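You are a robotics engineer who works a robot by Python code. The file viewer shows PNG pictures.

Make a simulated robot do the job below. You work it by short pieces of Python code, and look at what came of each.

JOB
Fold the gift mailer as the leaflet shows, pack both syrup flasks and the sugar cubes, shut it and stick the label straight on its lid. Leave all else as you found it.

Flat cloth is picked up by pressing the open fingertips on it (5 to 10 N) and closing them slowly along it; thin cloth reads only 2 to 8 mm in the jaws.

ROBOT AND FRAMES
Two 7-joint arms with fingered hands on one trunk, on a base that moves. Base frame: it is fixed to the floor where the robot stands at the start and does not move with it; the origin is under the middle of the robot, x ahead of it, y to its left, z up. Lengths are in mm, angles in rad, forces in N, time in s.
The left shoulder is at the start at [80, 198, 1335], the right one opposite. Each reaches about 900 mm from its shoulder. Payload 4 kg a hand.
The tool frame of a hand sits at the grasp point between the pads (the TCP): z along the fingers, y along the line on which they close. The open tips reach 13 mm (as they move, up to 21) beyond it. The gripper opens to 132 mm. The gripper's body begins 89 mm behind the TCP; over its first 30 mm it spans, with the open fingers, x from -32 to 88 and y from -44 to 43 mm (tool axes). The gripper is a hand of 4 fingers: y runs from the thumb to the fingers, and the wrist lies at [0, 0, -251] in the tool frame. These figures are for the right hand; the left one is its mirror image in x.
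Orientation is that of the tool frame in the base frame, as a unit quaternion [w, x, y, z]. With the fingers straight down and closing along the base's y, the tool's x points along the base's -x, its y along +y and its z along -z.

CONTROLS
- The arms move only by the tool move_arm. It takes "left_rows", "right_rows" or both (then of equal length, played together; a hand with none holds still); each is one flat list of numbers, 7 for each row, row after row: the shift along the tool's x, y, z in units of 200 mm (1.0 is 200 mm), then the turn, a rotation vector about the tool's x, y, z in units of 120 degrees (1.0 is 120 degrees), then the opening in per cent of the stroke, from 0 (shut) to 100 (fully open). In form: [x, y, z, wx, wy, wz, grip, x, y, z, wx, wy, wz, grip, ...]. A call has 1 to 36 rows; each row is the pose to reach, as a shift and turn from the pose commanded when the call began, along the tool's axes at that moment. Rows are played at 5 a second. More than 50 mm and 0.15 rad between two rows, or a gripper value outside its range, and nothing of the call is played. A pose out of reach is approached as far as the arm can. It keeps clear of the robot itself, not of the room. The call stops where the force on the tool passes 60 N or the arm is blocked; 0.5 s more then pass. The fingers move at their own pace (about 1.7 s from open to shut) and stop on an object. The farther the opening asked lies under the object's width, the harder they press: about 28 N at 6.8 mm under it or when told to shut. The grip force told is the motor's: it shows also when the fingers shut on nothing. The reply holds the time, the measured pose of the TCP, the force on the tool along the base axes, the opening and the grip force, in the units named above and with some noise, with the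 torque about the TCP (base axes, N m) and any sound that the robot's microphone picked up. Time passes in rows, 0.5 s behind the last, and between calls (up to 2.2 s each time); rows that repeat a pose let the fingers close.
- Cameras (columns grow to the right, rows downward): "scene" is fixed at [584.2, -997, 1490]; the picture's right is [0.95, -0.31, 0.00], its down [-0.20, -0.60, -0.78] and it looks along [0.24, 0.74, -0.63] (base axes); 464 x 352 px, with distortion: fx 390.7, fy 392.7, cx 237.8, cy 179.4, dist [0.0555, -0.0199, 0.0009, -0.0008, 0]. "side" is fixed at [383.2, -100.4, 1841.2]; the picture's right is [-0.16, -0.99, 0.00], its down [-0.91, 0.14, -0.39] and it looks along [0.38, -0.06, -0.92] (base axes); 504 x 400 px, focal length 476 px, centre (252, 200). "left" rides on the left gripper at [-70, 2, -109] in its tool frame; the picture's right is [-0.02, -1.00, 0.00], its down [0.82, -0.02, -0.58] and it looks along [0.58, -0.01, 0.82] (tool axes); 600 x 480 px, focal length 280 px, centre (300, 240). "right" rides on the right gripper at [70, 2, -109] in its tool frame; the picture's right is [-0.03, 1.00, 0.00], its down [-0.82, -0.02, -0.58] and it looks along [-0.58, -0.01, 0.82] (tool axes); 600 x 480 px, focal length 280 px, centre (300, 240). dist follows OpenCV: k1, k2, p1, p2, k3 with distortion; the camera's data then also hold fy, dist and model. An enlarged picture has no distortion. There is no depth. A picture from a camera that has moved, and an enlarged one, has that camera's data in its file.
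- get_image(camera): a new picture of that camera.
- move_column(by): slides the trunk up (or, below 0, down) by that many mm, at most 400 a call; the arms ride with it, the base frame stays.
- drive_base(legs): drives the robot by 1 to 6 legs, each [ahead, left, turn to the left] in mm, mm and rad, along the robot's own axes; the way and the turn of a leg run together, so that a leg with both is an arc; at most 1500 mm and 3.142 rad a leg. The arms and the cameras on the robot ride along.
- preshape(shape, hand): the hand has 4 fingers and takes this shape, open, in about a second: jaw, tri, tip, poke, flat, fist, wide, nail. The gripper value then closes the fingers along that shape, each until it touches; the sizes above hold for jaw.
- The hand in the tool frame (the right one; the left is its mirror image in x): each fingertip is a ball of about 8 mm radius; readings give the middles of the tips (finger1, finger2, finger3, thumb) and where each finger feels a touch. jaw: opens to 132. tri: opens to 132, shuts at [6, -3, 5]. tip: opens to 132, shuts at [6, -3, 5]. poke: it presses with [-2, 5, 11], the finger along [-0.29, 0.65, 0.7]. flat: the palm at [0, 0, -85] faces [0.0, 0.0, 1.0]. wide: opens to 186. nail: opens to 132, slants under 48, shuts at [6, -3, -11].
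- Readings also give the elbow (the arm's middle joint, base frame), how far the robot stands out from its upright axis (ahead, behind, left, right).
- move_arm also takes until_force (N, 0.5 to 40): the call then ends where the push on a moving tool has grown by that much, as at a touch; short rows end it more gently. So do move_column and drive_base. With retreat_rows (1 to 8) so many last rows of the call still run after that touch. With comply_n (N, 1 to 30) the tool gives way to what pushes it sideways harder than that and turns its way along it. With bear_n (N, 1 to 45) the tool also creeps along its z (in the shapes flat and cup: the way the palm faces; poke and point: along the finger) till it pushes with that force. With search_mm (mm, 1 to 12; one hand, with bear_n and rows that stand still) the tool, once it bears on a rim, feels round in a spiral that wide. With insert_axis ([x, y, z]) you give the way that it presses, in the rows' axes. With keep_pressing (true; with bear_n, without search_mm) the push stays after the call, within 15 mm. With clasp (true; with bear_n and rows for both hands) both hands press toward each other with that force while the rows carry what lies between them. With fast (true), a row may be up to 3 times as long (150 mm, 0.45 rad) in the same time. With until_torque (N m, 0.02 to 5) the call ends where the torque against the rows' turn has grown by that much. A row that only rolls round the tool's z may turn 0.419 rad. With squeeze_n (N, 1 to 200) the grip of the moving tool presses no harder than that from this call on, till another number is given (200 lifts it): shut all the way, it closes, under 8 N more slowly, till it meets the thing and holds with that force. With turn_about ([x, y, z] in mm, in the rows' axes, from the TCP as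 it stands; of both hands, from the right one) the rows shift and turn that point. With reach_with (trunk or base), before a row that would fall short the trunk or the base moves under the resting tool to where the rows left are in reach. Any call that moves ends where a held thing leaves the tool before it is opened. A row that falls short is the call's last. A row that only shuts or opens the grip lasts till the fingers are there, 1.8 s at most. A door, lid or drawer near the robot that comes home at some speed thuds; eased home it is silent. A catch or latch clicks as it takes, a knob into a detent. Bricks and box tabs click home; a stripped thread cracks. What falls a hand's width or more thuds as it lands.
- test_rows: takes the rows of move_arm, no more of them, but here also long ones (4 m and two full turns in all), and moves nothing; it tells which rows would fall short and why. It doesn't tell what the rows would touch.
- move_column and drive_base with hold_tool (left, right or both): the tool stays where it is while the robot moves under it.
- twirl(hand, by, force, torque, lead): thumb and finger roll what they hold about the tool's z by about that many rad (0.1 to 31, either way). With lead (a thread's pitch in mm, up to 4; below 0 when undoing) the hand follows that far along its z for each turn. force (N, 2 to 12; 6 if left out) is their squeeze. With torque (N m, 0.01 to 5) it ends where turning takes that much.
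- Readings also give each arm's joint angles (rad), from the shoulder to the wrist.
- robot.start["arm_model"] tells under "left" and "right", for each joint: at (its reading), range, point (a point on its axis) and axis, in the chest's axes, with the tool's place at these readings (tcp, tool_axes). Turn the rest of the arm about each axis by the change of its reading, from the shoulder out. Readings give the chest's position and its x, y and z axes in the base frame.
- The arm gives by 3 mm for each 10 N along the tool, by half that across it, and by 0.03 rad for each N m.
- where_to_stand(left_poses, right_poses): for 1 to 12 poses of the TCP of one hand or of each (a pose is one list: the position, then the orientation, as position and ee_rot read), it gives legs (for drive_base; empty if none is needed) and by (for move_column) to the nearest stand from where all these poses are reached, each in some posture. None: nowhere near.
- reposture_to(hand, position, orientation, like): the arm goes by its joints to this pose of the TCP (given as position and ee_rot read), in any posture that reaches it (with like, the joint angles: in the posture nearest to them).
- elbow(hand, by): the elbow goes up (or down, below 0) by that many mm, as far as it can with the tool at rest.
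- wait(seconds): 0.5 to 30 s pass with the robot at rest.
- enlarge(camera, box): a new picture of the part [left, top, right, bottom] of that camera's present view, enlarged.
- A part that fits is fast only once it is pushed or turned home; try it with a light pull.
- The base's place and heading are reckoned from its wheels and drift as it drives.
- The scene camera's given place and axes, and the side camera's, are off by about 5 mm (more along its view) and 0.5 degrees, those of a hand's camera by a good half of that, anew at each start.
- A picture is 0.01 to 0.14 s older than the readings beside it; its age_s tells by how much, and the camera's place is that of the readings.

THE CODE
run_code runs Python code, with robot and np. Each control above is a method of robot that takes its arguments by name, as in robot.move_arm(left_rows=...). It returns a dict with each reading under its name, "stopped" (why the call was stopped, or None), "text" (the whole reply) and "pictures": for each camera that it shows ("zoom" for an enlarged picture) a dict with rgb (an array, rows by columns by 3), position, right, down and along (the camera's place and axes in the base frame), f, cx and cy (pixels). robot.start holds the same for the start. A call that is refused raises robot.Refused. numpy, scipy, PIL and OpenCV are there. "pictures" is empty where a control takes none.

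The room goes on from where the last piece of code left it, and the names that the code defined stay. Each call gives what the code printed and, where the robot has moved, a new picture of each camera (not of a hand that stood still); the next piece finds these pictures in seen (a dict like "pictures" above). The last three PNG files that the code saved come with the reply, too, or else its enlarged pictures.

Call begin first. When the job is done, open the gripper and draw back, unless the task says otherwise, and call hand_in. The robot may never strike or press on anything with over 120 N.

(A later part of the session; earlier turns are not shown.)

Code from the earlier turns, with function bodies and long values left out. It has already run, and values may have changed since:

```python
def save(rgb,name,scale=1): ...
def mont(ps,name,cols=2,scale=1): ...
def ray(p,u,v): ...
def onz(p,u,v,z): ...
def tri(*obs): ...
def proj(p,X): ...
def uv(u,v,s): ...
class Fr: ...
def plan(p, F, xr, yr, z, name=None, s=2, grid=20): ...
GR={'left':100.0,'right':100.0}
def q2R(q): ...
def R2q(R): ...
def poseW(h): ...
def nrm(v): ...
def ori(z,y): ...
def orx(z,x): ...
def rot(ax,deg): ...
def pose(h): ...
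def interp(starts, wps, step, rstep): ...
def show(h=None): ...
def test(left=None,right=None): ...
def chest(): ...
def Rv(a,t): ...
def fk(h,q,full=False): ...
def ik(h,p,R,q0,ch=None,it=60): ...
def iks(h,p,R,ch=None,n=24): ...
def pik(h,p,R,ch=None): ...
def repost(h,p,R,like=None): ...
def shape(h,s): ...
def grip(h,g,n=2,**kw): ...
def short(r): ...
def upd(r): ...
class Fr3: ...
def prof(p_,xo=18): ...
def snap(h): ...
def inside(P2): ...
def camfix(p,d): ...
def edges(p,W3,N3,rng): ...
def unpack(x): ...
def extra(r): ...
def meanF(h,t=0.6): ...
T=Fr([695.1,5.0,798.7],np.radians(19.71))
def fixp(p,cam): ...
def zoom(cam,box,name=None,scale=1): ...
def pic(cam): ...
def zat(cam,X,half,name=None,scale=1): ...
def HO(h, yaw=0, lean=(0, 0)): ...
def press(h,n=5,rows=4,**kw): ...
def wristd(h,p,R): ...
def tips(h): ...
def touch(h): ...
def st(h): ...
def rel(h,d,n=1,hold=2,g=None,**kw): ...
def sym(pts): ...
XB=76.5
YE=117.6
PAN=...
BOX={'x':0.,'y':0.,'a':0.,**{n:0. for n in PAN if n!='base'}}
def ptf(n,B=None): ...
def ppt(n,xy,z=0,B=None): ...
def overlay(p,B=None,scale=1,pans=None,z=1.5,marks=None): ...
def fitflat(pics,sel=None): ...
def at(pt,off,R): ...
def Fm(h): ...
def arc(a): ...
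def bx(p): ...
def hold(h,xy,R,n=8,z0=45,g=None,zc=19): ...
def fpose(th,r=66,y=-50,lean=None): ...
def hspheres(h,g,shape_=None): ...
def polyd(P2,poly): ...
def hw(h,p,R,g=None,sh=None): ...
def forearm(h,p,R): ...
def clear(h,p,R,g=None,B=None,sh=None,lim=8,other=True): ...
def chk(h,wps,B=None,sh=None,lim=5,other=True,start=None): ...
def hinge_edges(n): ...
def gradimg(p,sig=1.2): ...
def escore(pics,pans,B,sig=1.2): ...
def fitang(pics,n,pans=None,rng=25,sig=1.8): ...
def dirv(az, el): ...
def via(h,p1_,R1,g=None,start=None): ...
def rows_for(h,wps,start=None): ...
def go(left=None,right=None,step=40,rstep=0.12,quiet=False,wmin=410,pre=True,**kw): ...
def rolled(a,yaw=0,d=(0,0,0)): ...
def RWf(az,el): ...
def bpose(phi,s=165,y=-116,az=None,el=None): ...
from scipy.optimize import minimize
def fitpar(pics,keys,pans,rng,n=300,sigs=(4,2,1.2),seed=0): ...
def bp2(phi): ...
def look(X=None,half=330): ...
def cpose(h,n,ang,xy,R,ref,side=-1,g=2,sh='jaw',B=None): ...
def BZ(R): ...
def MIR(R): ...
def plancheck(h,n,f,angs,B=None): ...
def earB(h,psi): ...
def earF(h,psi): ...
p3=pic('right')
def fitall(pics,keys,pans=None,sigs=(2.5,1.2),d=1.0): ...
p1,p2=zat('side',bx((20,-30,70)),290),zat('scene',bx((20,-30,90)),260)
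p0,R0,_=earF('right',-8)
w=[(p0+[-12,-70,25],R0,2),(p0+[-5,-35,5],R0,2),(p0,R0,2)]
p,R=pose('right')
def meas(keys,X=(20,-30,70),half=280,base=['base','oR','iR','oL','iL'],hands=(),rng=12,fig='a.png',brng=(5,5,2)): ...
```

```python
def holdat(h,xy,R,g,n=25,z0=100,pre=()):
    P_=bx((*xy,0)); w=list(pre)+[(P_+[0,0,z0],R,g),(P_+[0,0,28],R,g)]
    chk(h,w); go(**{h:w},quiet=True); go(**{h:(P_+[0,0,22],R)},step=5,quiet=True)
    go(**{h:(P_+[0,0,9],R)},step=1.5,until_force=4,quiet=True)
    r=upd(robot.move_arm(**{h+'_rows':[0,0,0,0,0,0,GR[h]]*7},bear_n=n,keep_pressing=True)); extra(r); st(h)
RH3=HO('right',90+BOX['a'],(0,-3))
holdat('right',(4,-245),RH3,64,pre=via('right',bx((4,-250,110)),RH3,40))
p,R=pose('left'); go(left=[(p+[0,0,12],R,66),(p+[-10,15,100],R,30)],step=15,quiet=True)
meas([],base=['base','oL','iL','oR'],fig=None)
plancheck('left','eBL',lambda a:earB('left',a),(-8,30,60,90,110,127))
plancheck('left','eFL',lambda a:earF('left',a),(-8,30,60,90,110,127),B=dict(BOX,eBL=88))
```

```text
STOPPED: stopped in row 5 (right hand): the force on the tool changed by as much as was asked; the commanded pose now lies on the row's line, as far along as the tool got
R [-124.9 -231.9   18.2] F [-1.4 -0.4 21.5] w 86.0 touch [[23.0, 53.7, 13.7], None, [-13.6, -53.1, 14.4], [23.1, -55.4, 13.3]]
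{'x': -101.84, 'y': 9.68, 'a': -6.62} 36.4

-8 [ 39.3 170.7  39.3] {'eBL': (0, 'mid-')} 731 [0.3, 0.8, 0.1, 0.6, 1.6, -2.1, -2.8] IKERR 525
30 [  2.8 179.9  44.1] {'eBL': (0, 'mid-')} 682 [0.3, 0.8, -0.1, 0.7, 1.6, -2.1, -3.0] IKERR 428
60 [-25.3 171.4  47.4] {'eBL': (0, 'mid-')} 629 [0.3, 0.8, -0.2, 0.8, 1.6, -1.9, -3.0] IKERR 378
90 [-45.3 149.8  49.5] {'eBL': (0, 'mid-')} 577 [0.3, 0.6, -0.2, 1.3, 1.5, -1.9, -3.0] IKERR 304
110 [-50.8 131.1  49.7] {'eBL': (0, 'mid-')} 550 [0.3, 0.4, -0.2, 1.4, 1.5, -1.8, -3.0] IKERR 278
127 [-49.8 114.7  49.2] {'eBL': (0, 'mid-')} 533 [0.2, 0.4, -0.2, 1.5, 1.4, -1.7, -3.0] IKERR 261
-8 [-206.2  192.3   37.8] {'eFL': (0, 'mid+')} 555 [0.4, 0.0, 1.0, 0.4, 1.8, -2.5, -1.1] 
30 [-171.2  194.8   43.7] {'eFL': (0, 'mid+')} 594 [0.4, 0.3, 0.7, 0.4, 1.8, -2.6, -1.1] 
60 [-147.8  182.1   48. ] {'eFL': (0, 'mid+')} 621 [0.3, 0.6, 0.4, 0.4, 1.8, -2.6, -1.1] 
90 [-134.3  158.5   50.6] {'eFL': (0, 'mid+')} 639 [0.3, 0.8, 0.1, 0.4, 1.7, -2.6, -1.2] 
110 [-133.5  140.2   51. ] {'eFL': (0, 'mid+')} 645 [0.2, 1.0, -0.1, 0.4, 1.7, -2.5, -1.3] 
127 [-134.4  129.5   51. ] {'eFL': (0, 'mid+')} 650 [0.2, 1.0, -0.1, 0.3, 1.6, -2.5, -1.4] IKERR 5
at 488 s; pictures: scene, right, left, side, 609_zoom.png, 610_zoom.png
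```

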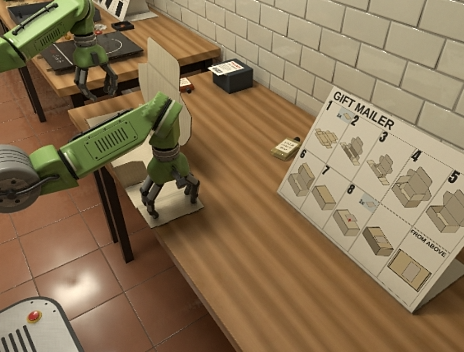

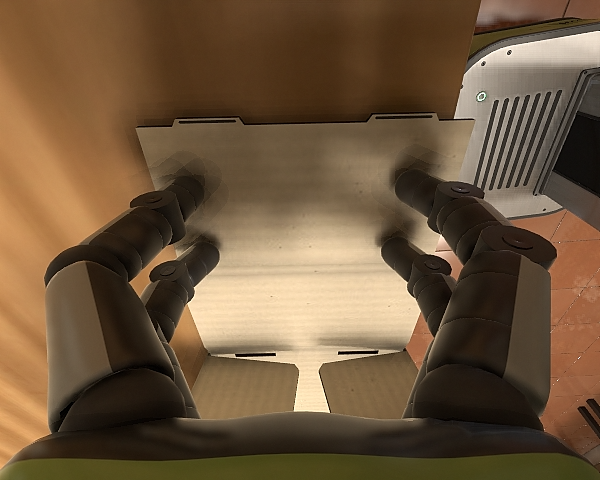

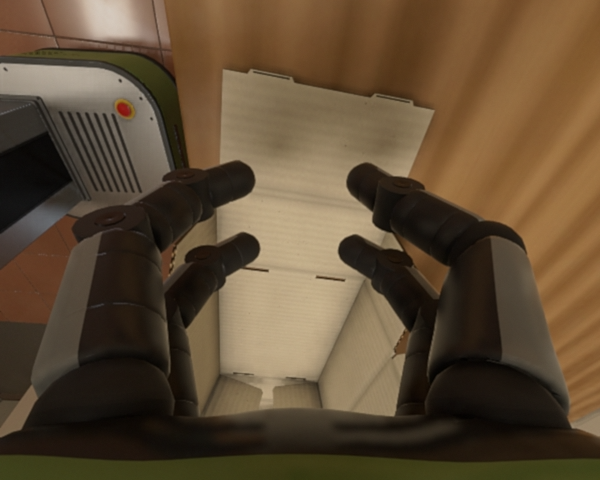

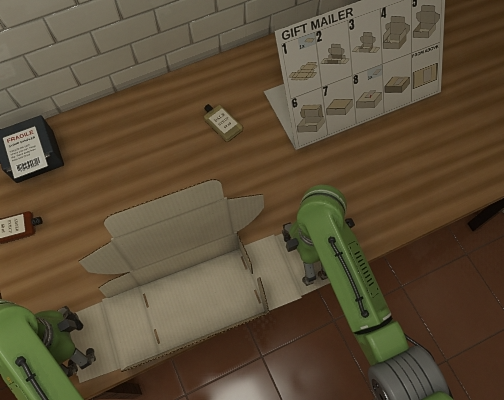

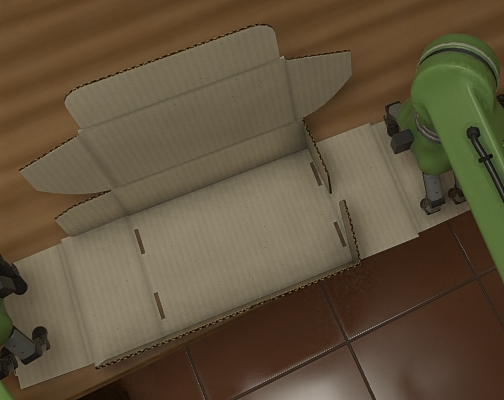

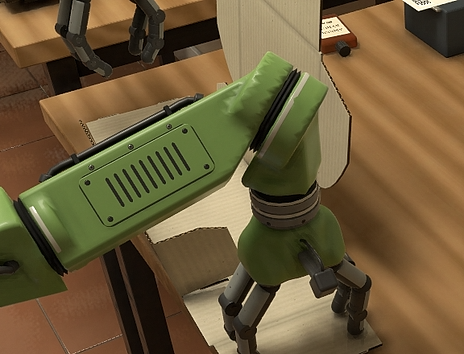

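```python
r=upd(robot.drive_base(legs=[[90,0,0]],hold_tool='both')); extra(r); print(chest()[0])
press('right',25,rows=6)
def earB(h,psi):
    s_=-1 if h=='right' else 1; az=np.interp(psi,[0,40,130],[82,76,50]); R=ori(dirv(az,36),[0,0,-1])
    if h=='left': R=MIR(R)
    return cpose(h,'eB'+h[0].upper(),psi,(XB+38,s_*(YE+56)),BZ(R),(18*s_,0,5))
plancheck('left','eBL',lambda a:earB('left',a),(-8,30,90,127))
p0,R0,_=earB('left',-8)
p,R=pose('left')
go(left=(p+[20,40,10],R,2),quiet=True)
w=via('left',(-40,280,110),R0,2); chk('left',w); go(left=w,quiet=True)
w=[(p0+[-5,55,25],R0,2),(p0+[0,35,5],R0,2),(p0,R0,2)]
chk('left',w); go(left=w)
for seg in ((0,10,20,30,45),(60,75,90),(100,110,120,129)):
    go(left=[earB('left',a) for a in seg],step=8,quiet=True); print(seg[-1],meanF('left'),touch('left'))
go(left=[earB('left',a) for a in (115,100,85,70)],step=8,quiet=True); print(meanF('left'),touch('left'))
p,R=pose('left'); go(left=(p+[-20,100,50],R),quiet=True)
BOX['eBL']=88
meas(['eBL','eFR','eBR','F','B','lid'],X=(20,30,70),base=['base','oL','iL','oR']);
```

```text
[-575.7   -5.2  496.2]
R [-119.9 -231.    17.6] z [0.0, 0.04, -1.0] y [-0.99, 0.11, 0.0] F [-2.5 -1.3 25.5] w 77.7 gf 0.9 q [0.11, -0.31, 0.88, 1.3, 0.93, -2.38, -2.23]
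-8 [ 39.1 172.   39.3] {'eBL': (0, 'mid-')} 643 [0.3, 0.9, -0.0, 0.4, 1.6, -2.0, 1.8] 
30 [  2.3 180.6  44.1] {'eBL': (0, 'mid-')} 600 [0.4, 0.4, 0.4, 0.6, 1.7, -2.1, 2.1] 
90 [-45.5 150.   49.5] {'eBL': (0, 'mid-')} 504 [0.4, -0.2, 1.0, 0.8, 1.5, -1.9, 2.2] 
127 [-49.8 114.7  49.2] {'eBL': (0, 'mid-')} 463 [0.3, -0.5, 1.1, 1.0, 1.4, -1.6, 2.2] 
L [ 37.3 171.6  38.7] z [0.02, -0.81, -0.59] y [-0.01, 0.59, -0.81] F [ 0.  -0.5 -0.1] w 3.5 gf 0.0 q [0.32, 0.64, 0.44, 0.29, 1.6, -2.09, 1.94]
45 [ 1.2  0.2 -0.4] [None, None, [25.4, -10.8, 6.1], None]
90 [ 0.8  0.7 -0.1] [None, None, [22.8, -15.8, 11.0], None]
129 [-0.  1.  0.] [None, None, [19.4, -12.9, 13.1], None]
[-0.1 -0.   0.1] None
{'x': -101.9, 'y': 10.03, 'a': -6.49} 36.8
eBL 86.5 q 1.4; eFR 82.0 q 1.3; eBR 90.5 q 1.2; F 80.0 q 1.8; B 85.56 q 1.0; lid -5.79 q 3.9;
at 519 s; pictures: scene, right, left, side, a.png
```

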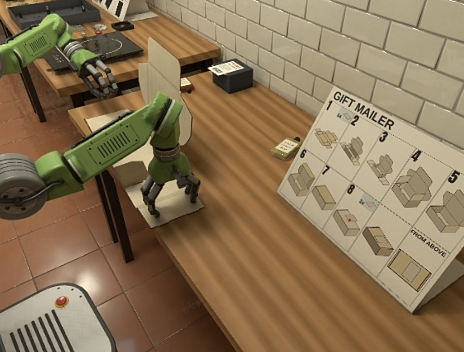

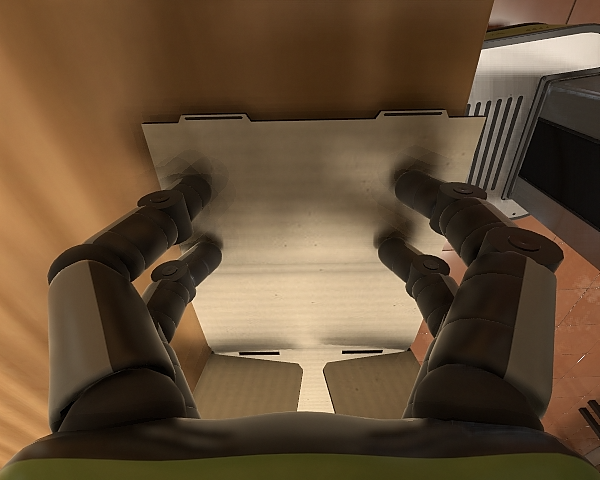

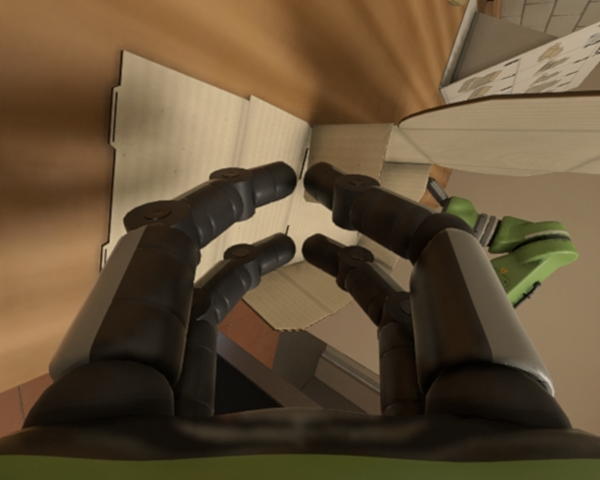

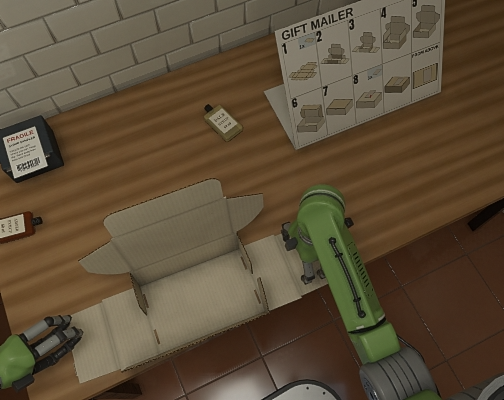

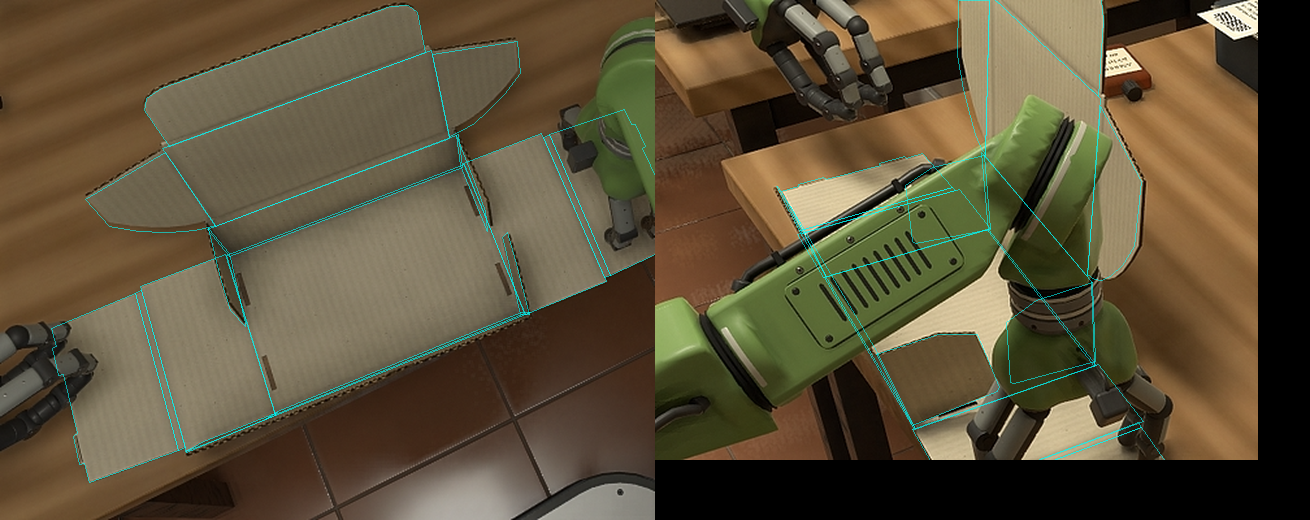

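```python
BOX.update(B=82.5,lid=-1)
plancheck('left','eFL',lambda a:earF('left',a),(-8,30,90,129))
p0,R0,_=earF('left',-8)
p,R=pose('left')
go(left=(p+[-15,20,15],R,2),quiet=True)
w=via('left',(-125,305,110),R0,2); chk('left',w); go(left=w,quiet=True)
w=[(p0+[0,70,25],R0,2),(p0+[0,35,5],R0,2),(p0,R0,2)]
chk('left',w); go(left=w)
for seg in ((0,10,20,30,45),(60,75,90),(100,110,120,129)):
    go(left=[earF('left',a) for a in seg],step=8,quiet=True); print(seg[-1],meanF('left'),touch('left'))
go(left=[earF('left',a) for a in (115,100,85,70)],step=8,quiet=True); print(meanF('left'),touch('left'))
p,R=pose('left'); go(left=(p+[20,100,60],R),quiet=True)
BOX['eFL']=88
meas(['F','eBL','eFL','eFR','eBR'],X=(0,30,70),base=['base','oL','iL','oR']);
```

```text
-8 [-206.7  192.4   37.8] {'eFL': (0, 'mid+')} 470 [0.5, -0.5, 1.5, 0.5, 2.0, -2.8, -0.9] 
30 [-171.7  195.    43.7] {'eFL': (0, 'mid+')} 506 [0.5, -0.2, 1.4, 0.3, 2.0, -2.8, -0.9] 
90 [-134.7  158.8   50.6] {'eFL': (0, 'mid+')} 546 [0.3, 0.1, 1.2, 0.2, 2.0, -2.9, -0.9] 
129 [-134.7  128.7   51. ] {'eFL': (0, 'mid+')} 556 [0.2, 0.1, 1.2, 0.1, 2.0, -2.9, -1.0] 
via: no clean way 840.9602616116217
Traceback (most recent call last):
  File "code62", line 7, in <module>
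    w=via('left',(-125,305,110),R0,2); chk('left',w); go(left=w,quiet=True)
                                                      ~~^^^^^^^^^^^^^^^^^^^
  File "code43", line 28, in go
    if 'fall short' in t: raise RuntimeError(f'n={len(idx)} '+t.split('; with reach_with')[0])
                          ^^^^^^^^^^^^^^^^^^^^^^^^^^^^^^^^^^^^^^^^^^^^^^^^^^^^^^^^^^^^^^^^^^^^
RuntimeError: n=30 left hand would fall short: row 23, 24, 25, 26, 27, 28, 29, 30 (row 23: joint 4, 6 at its end (1 is at the shoulder); short by 4.0 mm and 0.14 rad; the last pose is in reach with the trunk moved by 50.0 mm
at 519 s; pictures: scene, left, side
```

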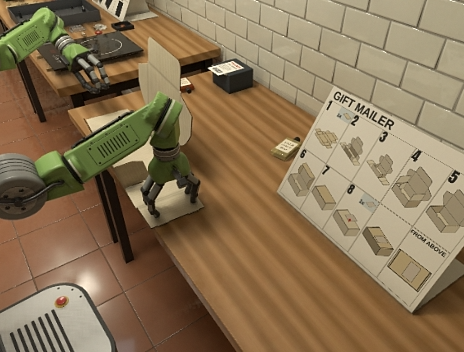

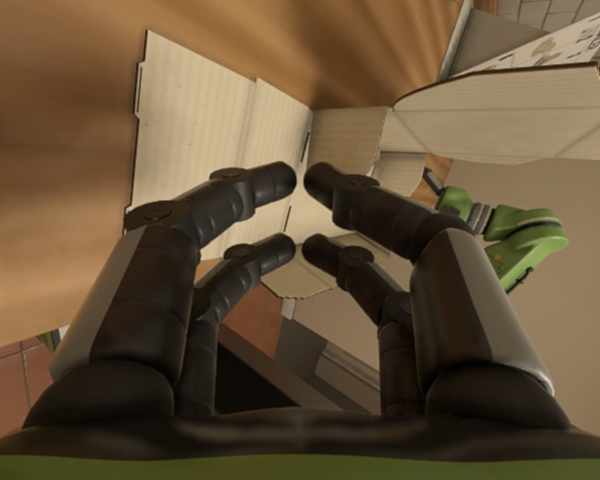

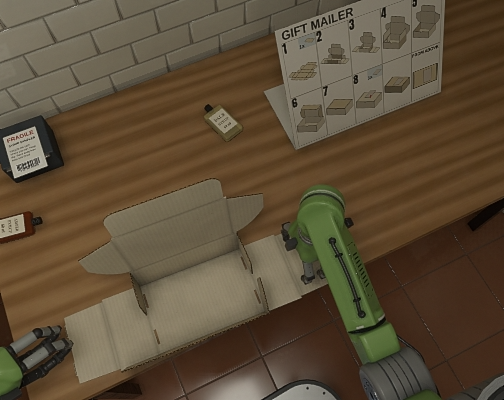

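```python
r=upd(robot.drive_base(legs=[[-45,0,0]],hold_tool='both')); extra(r)
r=upd(robot.move_column(by=30,hold_tool='both')); extra(r); print(chest()[0])
press('right',25,rows=6)
def earF(h,psi):
    s_=-1 if h=='right' else 1; az=np.interp(psi,[0,130],[85,112]); R=ori(dirv(az,34),[0,0,1])
    if h=='left': R=MIR(R)
    return cpose(h,'eF'+h[0].upper(),psi,(-XB-38,s_*(YE+50)),BZ(R),(18*s_,0,5))
plancheck('left','eFL',lambda a:earF('left',a),(-8,30,90,129))
p0,R0,_=earF('left',-8)
w=via('left',(-125,305,100),R0,2); chk('left',w); go(left=w,quiet=True)
w=[(p0+[0,70,25],R0,2),(p0+[0,35,5],R0,2),(p0,R0,2)]
chk('left',w); go(left=w)
for seg in ((0,10,20,30,45),(60,75,90),(100,110,120,129)):
    go(left=[earF('left',a) for a in seg],step=8,quiet=True); print(seg[-1],meanF('left'),touch('left'))
go(left=[earF('left',a) for a in (115,100,85,70)],step=8,quiet=True); print(meanF('left'),touch('left'))
p,R=pose('left'); go(left=(p+[20,100,50],R),quiet=True)
BOX['eFL']=88
meas(['F','eBL','eFL','eFR','eBR'],X=(0,30,70),base=['base','oL','iL','oR']);
```

```text
[-618.5   -4.9  485.5]
R [-119.9 -229.2   18.2] z [0.0, 0.04, -1.0] y [-0.99, 0.11, 0.0] F [-3.9 -0.3 25.8] w 79.4 gf 0.6 q [0.1, -0.22, 1.05, 0.97, 0.85, -2.26, -2.3]
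-8 [-207.3  190.4   37.6] {'eFL': (0, 'mid+')} 502 [0.5, -0.3, 1.2, 0.5, 1.9, -2.6, -1.0] 
30 [-172.7  193.3   43.6] {'eFL': (0, 'mid+')} 539 [0.5, -0.1, 1.1, 0.4, 1.9, -2.6, -1.0] 
90 [-135.9  156.6   50.5] {'eFL': (0, 'mid+')} 583 [0.3, 0.3, 0.8, 0.3, 1.9, -2.7, -1.0] 
129 [-134.1  129.3   51.1] {'eFL': (0, 'dist+')} 597 [0.2, 0.4, 0.7, 0.3, 1.9, -2.7, -1.0] 
L [-211.9  188.9   40.1] z [-0.02, -0.83, -0.56] y [-0.02, -0.56, 0.83] F [-0.1  0.3 -0.3] w 3.6 gf 0.1 q [0.54, -0.32, 1.15, 0.59, 1.84, -2.52, -1.04]
45 [-0.7  1.3 -0.1] [None, [24.3, 13.2, 9.0], None, None]
90 [ 0.   0.7 -0.1] [None, [23.1, 15.1, 11.2], None, None]
129 [1.2 3.9 0.2] [[-23.0, 6.9, 13.6], None, None, None]
[ 0.  -0.3 -0.3] None
{'x': -100.4, 'y': 9.67, 'a': -6.43} 37.0
F 78.0 q 1.6; eBL 86.0 q 1.5; eFL 84.0 q 1.6; eFR 81.5 q 1.4; eBR 90.5 q 1.2;
at 545 s; pictures: scene, left, side, a.png
```

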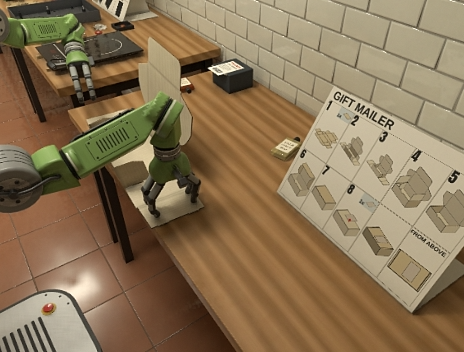

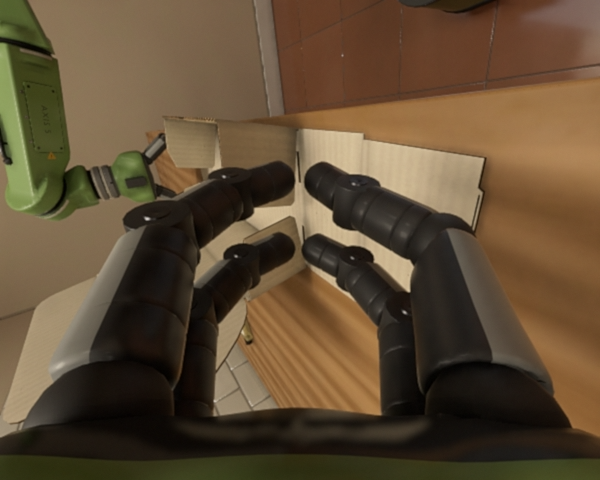

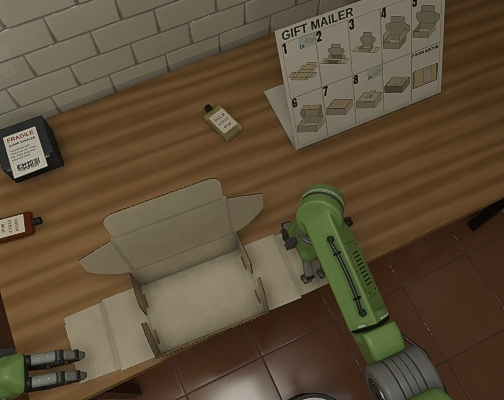

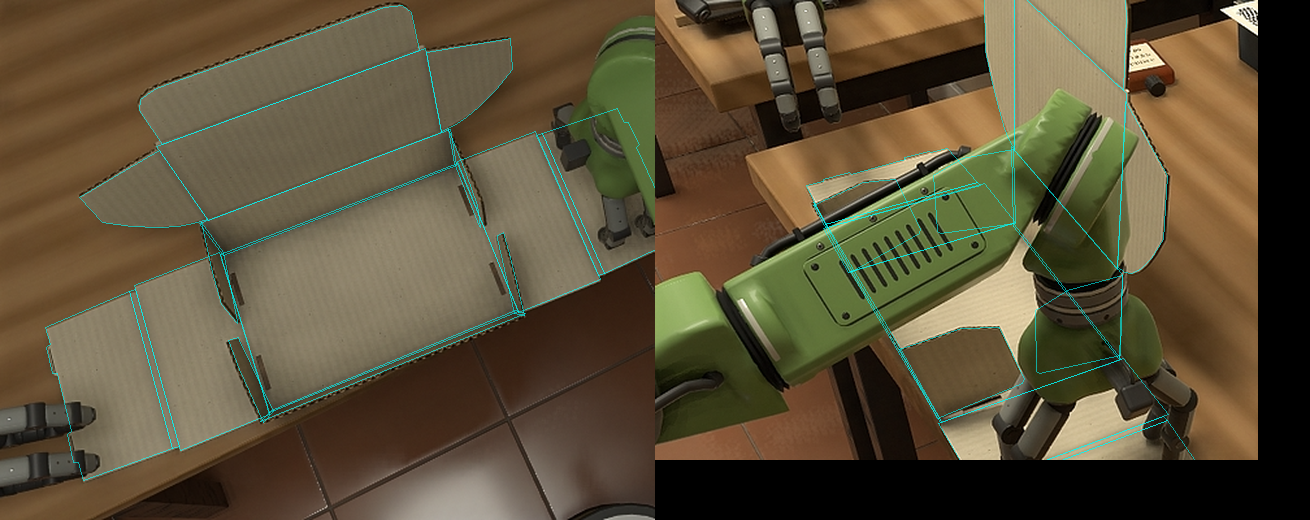

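```python
p,R=pose('right'); go(right=[(p+[0,0,12],R,64),(p+[0,-10,110],R,30)],step=15,quiet=True)
p,R=pose('left'); go(left=(p+[20,40,40],R),quiet=True)
RLv=MIR(ori(dirv(15,50),[0,1,0]))
w=via('left',(-40,330,170),RLv,100); chk('left',w); go(left=w)
pl_=pic('left'); pz_=zoom('scene',[30,20,240,140])
mont([pl_,pz_],'a.png',2,1.3)
```

```text
L [-40.4 331.  172.3] z [0.62, -0.17, -0.77] y [-0.1, -0.99, 0.13] F [-0.   0.5  0.2] w 131.5 gf 0.0 q [0.48, -0.23, 0.97, 1.34, 1.04, -1.87, -1.4]
at 552 s; pictures: scene, right, left, side, a.png
```

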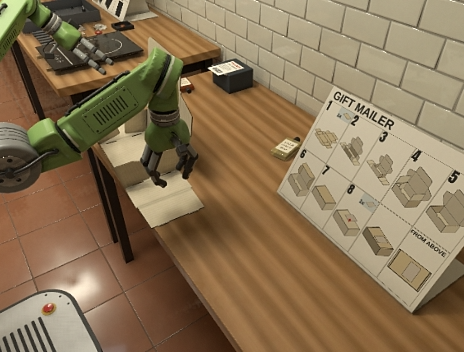

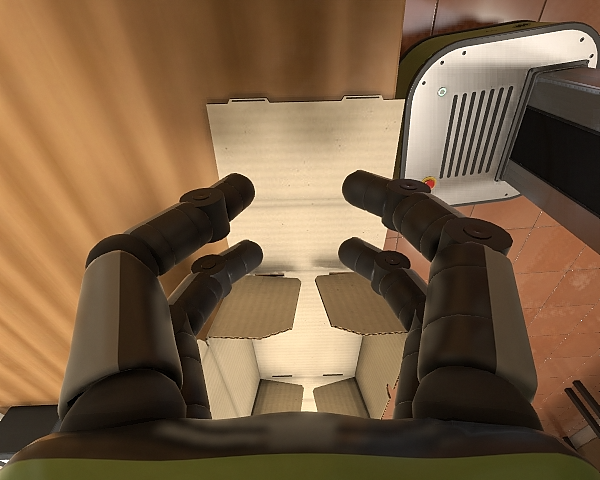

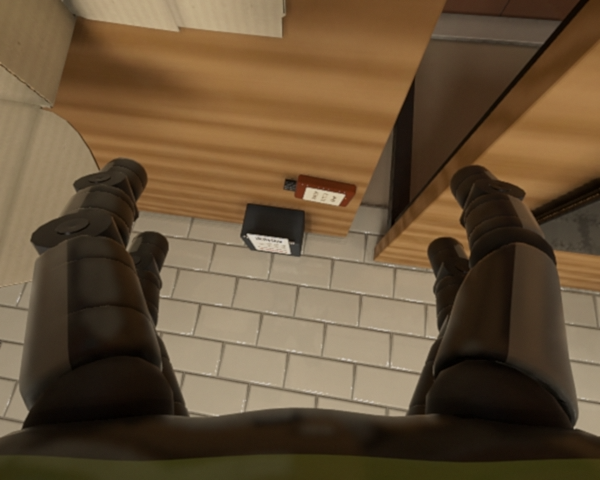

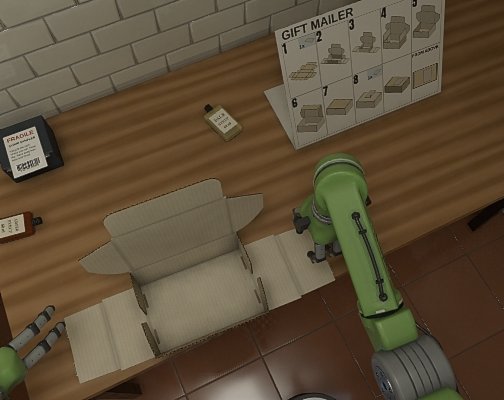

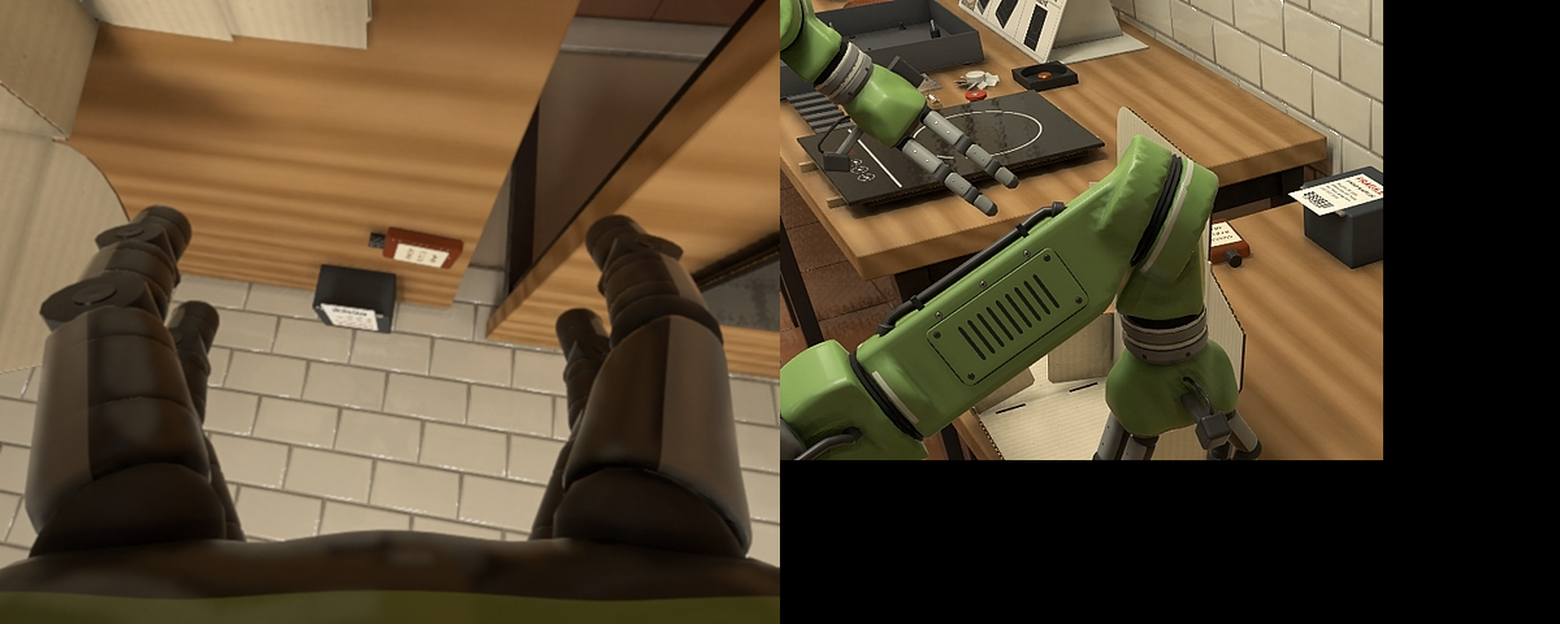

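```python
X,e=tri((pl_,*uv(487,339,1.3)),(pz_,*uv(1327-780,138,1.3))); print(T.l(X),e); zt=X[2]
print('near corner',T.l(onz(pz_,*uv(860-780,254,1.3),zt)))
print('our far-left corner',T.l(onz(pl_,*uv(452,306,1.3),T.o[2])),'left edge',T.l(onz(pl_,*uv(580,0,1.3),T.o[2])))
print('cooktop',T.l(onz(pz_,*uv(853-780,207,1.3),zt+15)))
```

```text
[517.7 447.8  46.6] [2.4, 2.4]
near corner [-153.8  486.2   46.6]
our far-left corner [495.4 377.1   0. ] left edge [-21.6 399.3   0. ]
cooktop [-123.7  589.7   61.6]
at 552 s; pictures: none, as the robot has not moved
```

```python
_clear0=clear
def clear(h,p,R,g=None,B=None,sh=None,lim=8,other=True):
    out=_clear0(h,p,R,g,B,sh,lim,other); X,r_,nm=hw(h,p,R,g,sh)
    if other is not False:
        A,ra=forearm(h,p,R); X=np.r_[X,A];r_=np.r_[r_,ra];nm=np.r_[nm,['arm']*7]
        m=A[:,0]+ra>-185
        if m.any() and (A[m,2]-ra[m]).min()<25: out['table-arm']=(round(float((A[m,2]-ra[m]).min())),'arm')
    def boxd(lo,hi,name,L=X):
        d=np.linalg.norm(np.maximum(0,np.maximum(np.array(lo)-L,L-np.array(hi))),axis=1)-r_; i=d.argmin()
        if d[i]<max(lim,15): out[name]=(round(float(d[i])),str(nm[i]))
    L=(X-[0,0,0])@rot('z',-3.2)
    boxd((-185,475,-100),(600,1500,48),'table2',L); boxd((-160,575,-100),(300,1500,75),'cooktop',L); boxd((488,-2000,-100),(900,2000,2000),'wall',L)
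    boxd((335,180,0),(445,295,85),'disp',L)
    d=np.hypot(polyd(L[:,[0,2]],[(140,0),(290,282),(325,0)]),np.maximum(0,np.maximum(L[:,1]+345,-775-L[:,1])))-r_; i=d.argmin()
    if d[i]<max(lim,15): out['leaflet']=(round(float(d[i])),str(nm[i]))
    return out
RPr=HO('right',90+BOX['a'])
pp=ppt('F',(-XB-66,42))
w=[((-150,-120,135),RPr,28),(pp+[0,0,55],RPr,28),(pp,RPr,28)]
chk('right',w); go(right=w)
r=grip('right',0,4,squeeze_n=14); st('right')
p,R=pose('right')
RP1=HO('right',90); tgt=np.array([-70-76.5,42,p[2]])
go(right=[(p+[0,0,3],R),(tgt+[0,0,3],RP1)],step=6,rstep=0.03)
piv=np.array([0,-230,0.])
def rolled(a): Q=rot('x',a); return piv+Q@(tgt+[0,0,2]-piv),Q@RP1
go(right=[rolled(3),rolled(6.5)],step=6,rstep=0.03); st('right')
BOX.update(x=-70,y=0,a=0,F=89)
mont([zat('scene',(-70,150,40),220),zat('side',(-70,100,40),260)],'a.png',2,1.3)
```

```text
R [-185.7   60.2   66. ] z [0.0, -0.0, -1.0] y [-0.99, 0.11, -0.0] F [-0.5 -0.  -0.1] w 38.3 gf 0.1 q [-0.64, -0.17, 1.13, 0.84, 0.81, -2.26, -1.57]
R [-185.8   60.3   66. ] F [ 0.1 -0.1  0.1] w 0.1 touch [[19.0, 1.8, 3.6], [-18.4, 0.6, 4.3], [-19.6, -2.1, 5.3], [18.5, -1.9, 6.2]]
R [-145.    42.7   67.4] z [-0.01, -0.0, -1.0] y [-1.0, 0.0, 0.01] F [ 0.2  0.2 -0.4] w 0.1 gf 13.8 q [-0.55, -0.04, 1.04, 0.78, 0.81, -2.25, -1.77]
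R [-146.3   33.3   99.6] z [0.01, 0.11, -0.99] y [-1.0, 0.0, -0.01] F [0.5 0.5 0.2] w 0.1 gf 14.2 q [-0.48, -0.16, 1.17, 0.87, 0.94, -2.29, -1.78]
R [-146.3   33.3   99.6] F [0.5 0.5 0.2] w 0.1 touch [[19.2, 2.6, 3.5], [-18.3, 0.8, 5.1], [-19.7, -1.9, 4.0], [18.1, -1.3, 5.0]]
at 562 s; pictures: scene, right, side, a.png
```

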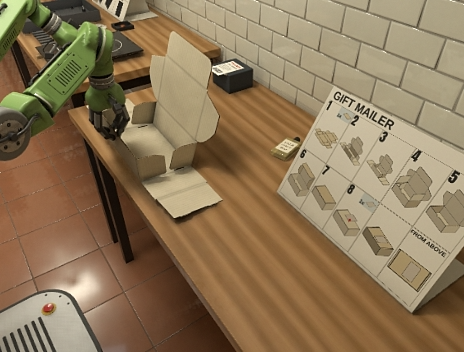

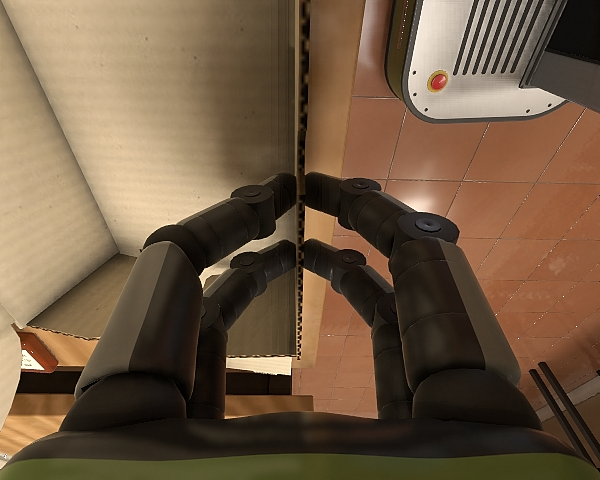

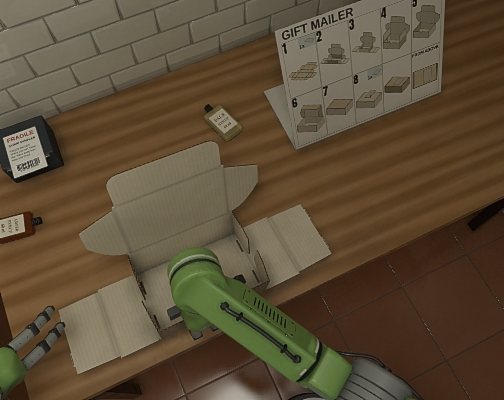

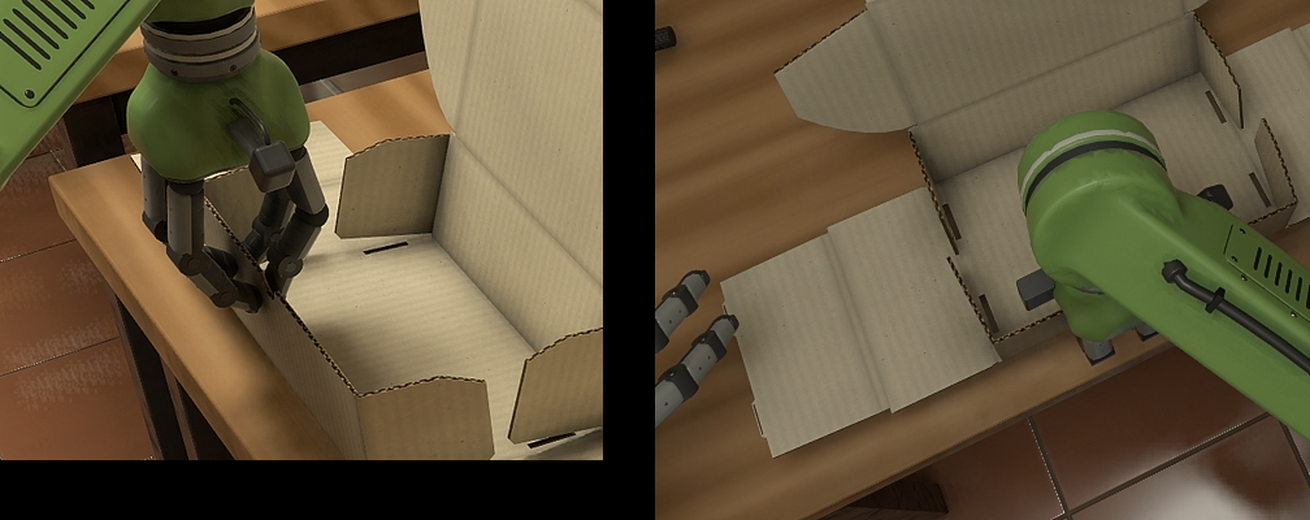

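```python
pa,pb=zat('scene',(-70,150,40),220),zat('side',(-70,100,40),260)
for nm,a,b in (('far',(318,121),(66,283)),('near',(131,155),(118,457))):
    X,e=tri((pa,*uv(*a,1.3)),(pb,*uv(*b,1.3))); print(nm,T.l(X),e)
def sideR(h,az,el,up=1):
    R=ori(dirv(az,el),rot('z',az)@[np.sin(np.radians(el)),0,np.cos(np.radians(el))]*up)
    return BZ(MIR(R) if h=='left' else R)
RS=sideR('left',68,28)
print(clear('left',np.array([-95,325,48]),RS,16),wristd('left',np.array([-95,325,48]),RS))
```

```text
far [  6.8 280.1  43.3] [0.4, 0.4]
near [-131.2  284.    59.5] [0.2, 0.2]
{} 604.7448457127882
at 562 s; pictures: 687_zoom.png, 688_zoom.png
```

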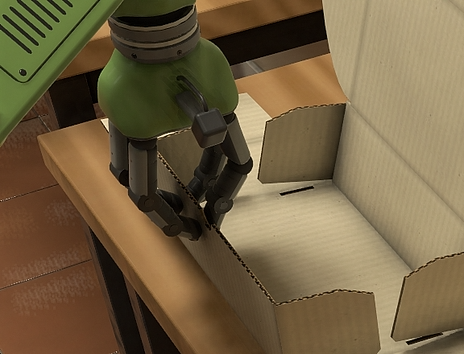

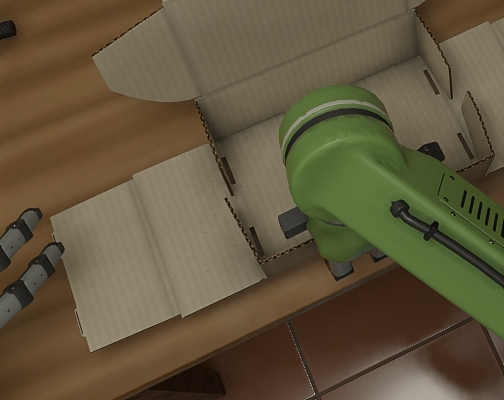

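```python
d=np.r_[RS[:2,2]/np.linalg.norm(RS[:2,2]),0]; tg=np.array([-66,248,54.])
w=via('left',(-90,335,120),RS,20); go(left=w,quiet=True)
go(left=[(tg-d*75,RS,20)]); 
ims=[pic('left')]
go(left=[(tg,RS,20)],step=8); print(touch('left'))
go(right=[rolled(3),(tgt+[0,0,0.5],RP1)],step=5,rstep=0.03); st('right'); st('left')
r=grip('right',28,4,squeeze_n=14)
p,R=pose('right'); go(right=(p+[0,0,50],R),quiet=True)
ims.append(pic('left'))
mont(ims,'a.png',2)
```

```text
L [-94.1 316.7  55.4] z [0.33, -0.82, -0.47] y [0.17, -0.43, 0.88] F [-0.8  0.4  0.1] w 25.9 gf 0.1 q [0.73, 0.27, 0.58, 0.51, 1.8, -2.22, -1.13]
L [-63.9 247.1  52.8] z [0.33, -0.82, -0.47] y [0.17, -0.43, 0.88] F [0.4 0.2 0.2] w 25.9 gf 0.0 q [0.58, 0.18, 0.62, 0.61, 1.74, -2.05, -1.13]
None
R [-146.7   42.7   64.8] z [0.0, 0.0, -1.0] y [-1.0, -0.0, 0.0] F [-0.1  0.3  0.1] w 0.1 gf 14.8 q [-0.55, -0.05, 1.05, 0.8, 0.8, -2.24, -1.78]
R [-146.7   42.7   64.8] F [-0.1  0.3  0.1] w 0.1 touch [[18.9, 3.7, 5.1], [-17.9, 0.5, 5.0], [-19.2, -2.4, 4.1], [17.9, -1.0, 5.3]]
L [-64.2 247.   52.7] F [-0.2 -0.2 -0.6] w 26.5 touch [None, None, None, [-19.3, -14.7, 4.3]]
at 574 s; pictures: scene, right, left, side, a.png
```

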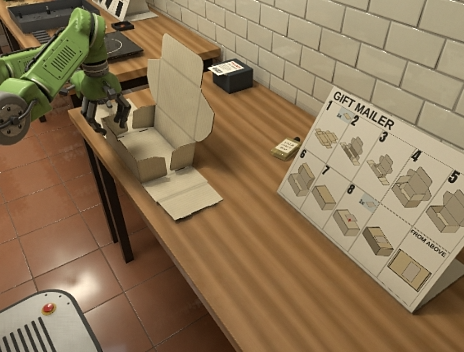

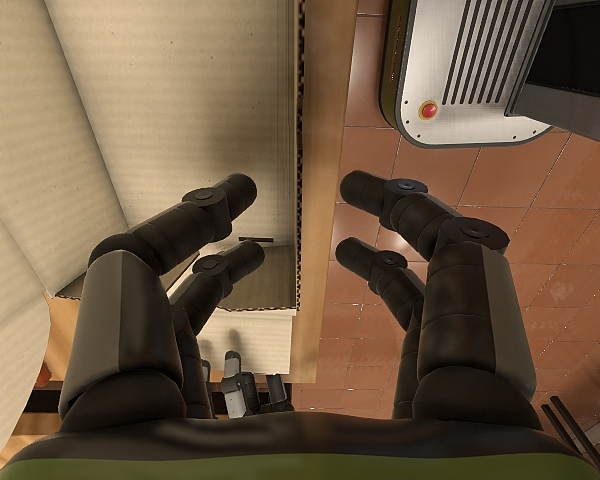

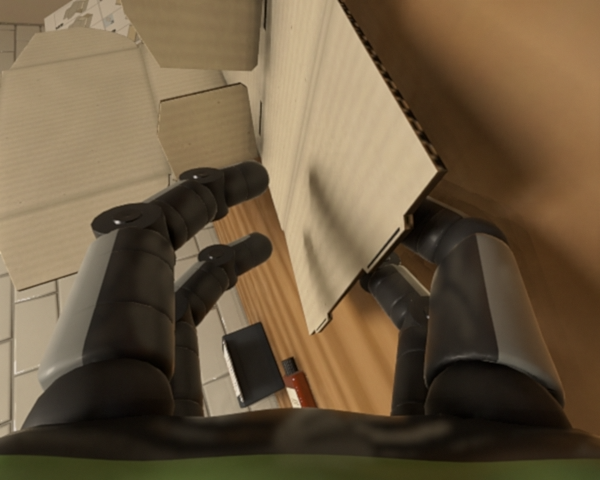

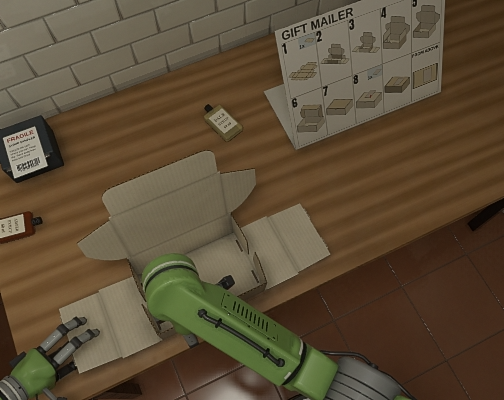

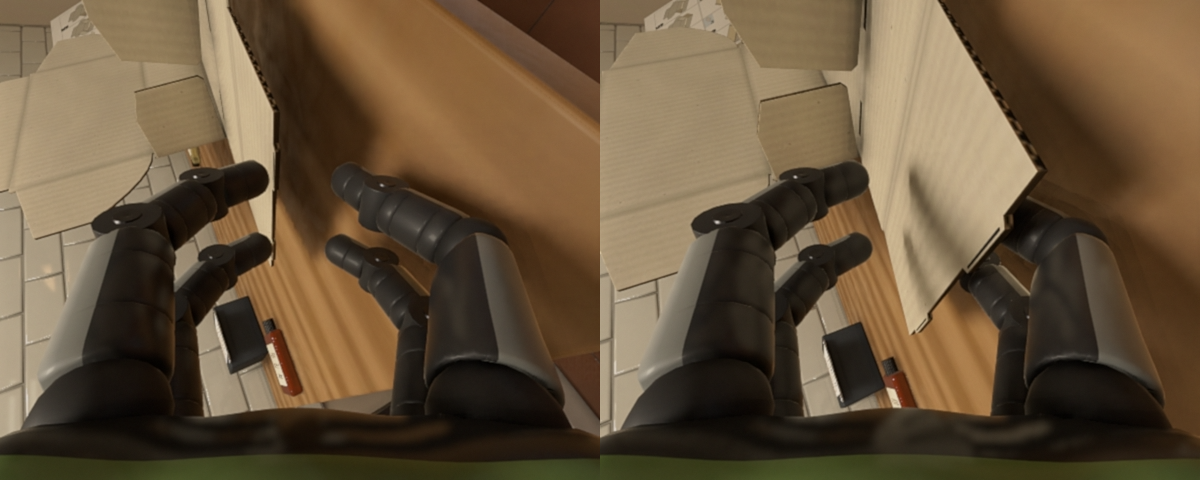

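```python
RH4=HO('right',90)
def holdat(h,xy,R,g,n=25,z0=100,pre=(),z1=28):
    P_=bx((*xy,0)); w=list(pre)+[(P_+[0,0,z0],R,g),(P_+[0,0,z1],R,g)]
    chk(h,w); go(**{h:w[:-1]},quiet=True); go(**{h:w[-1]},step=15,quiet=True); go(**{h:(P_+[0,0,22],R)},step=4,quiet=True)
    go(**{h:(P_+[0,0,9],R)},step=1.5,until_force=4,quiet=True)
    r=upd(robot.move_arm(**{h+'_rows':[0,0,0,0,0,0,GR[h]]*7},bear_n=n,keep_pressing=True)); extra(r); st(h)
BOX.update(x=-66,F=86)
holdat('right',(0,-38),RH4,45,n=20,z0=118,z1=45)
BOX.update(oL=12,sL=3,iL=3)
meas(['F','B','lid','eBL','eFL','oL'],X=(0,40,60),base=['base','oR','iR'],hands=['left','right'],brng=(10,8,3));
```

```text
STOPPED: stopped in row 5 (right hand): the force on the tool changed by as much as was asked; the commanded pose now lies on the row's line, as far along as the tool got
R [-65.6 -38.   18.4] F [-1.6 -0.9 17.3] w 59.4 touch [[20.5, 38.8, 13.9], [-17.4, 38.7, 13.9], [-16.5, -38.5, 14.3], None]
{'x': -68.96, 'y': -2.44, 'a': -2.06} 23.9
F 85.5 q 1.7; B 84.5 q 1.2; lid -3.5 q 2.3; eBL 85.5 q 1.4; eFL 83.5 q 1.7; oL 15.5 q 1.4;
at 581 s; pictures: scene, right, side, a.png
```

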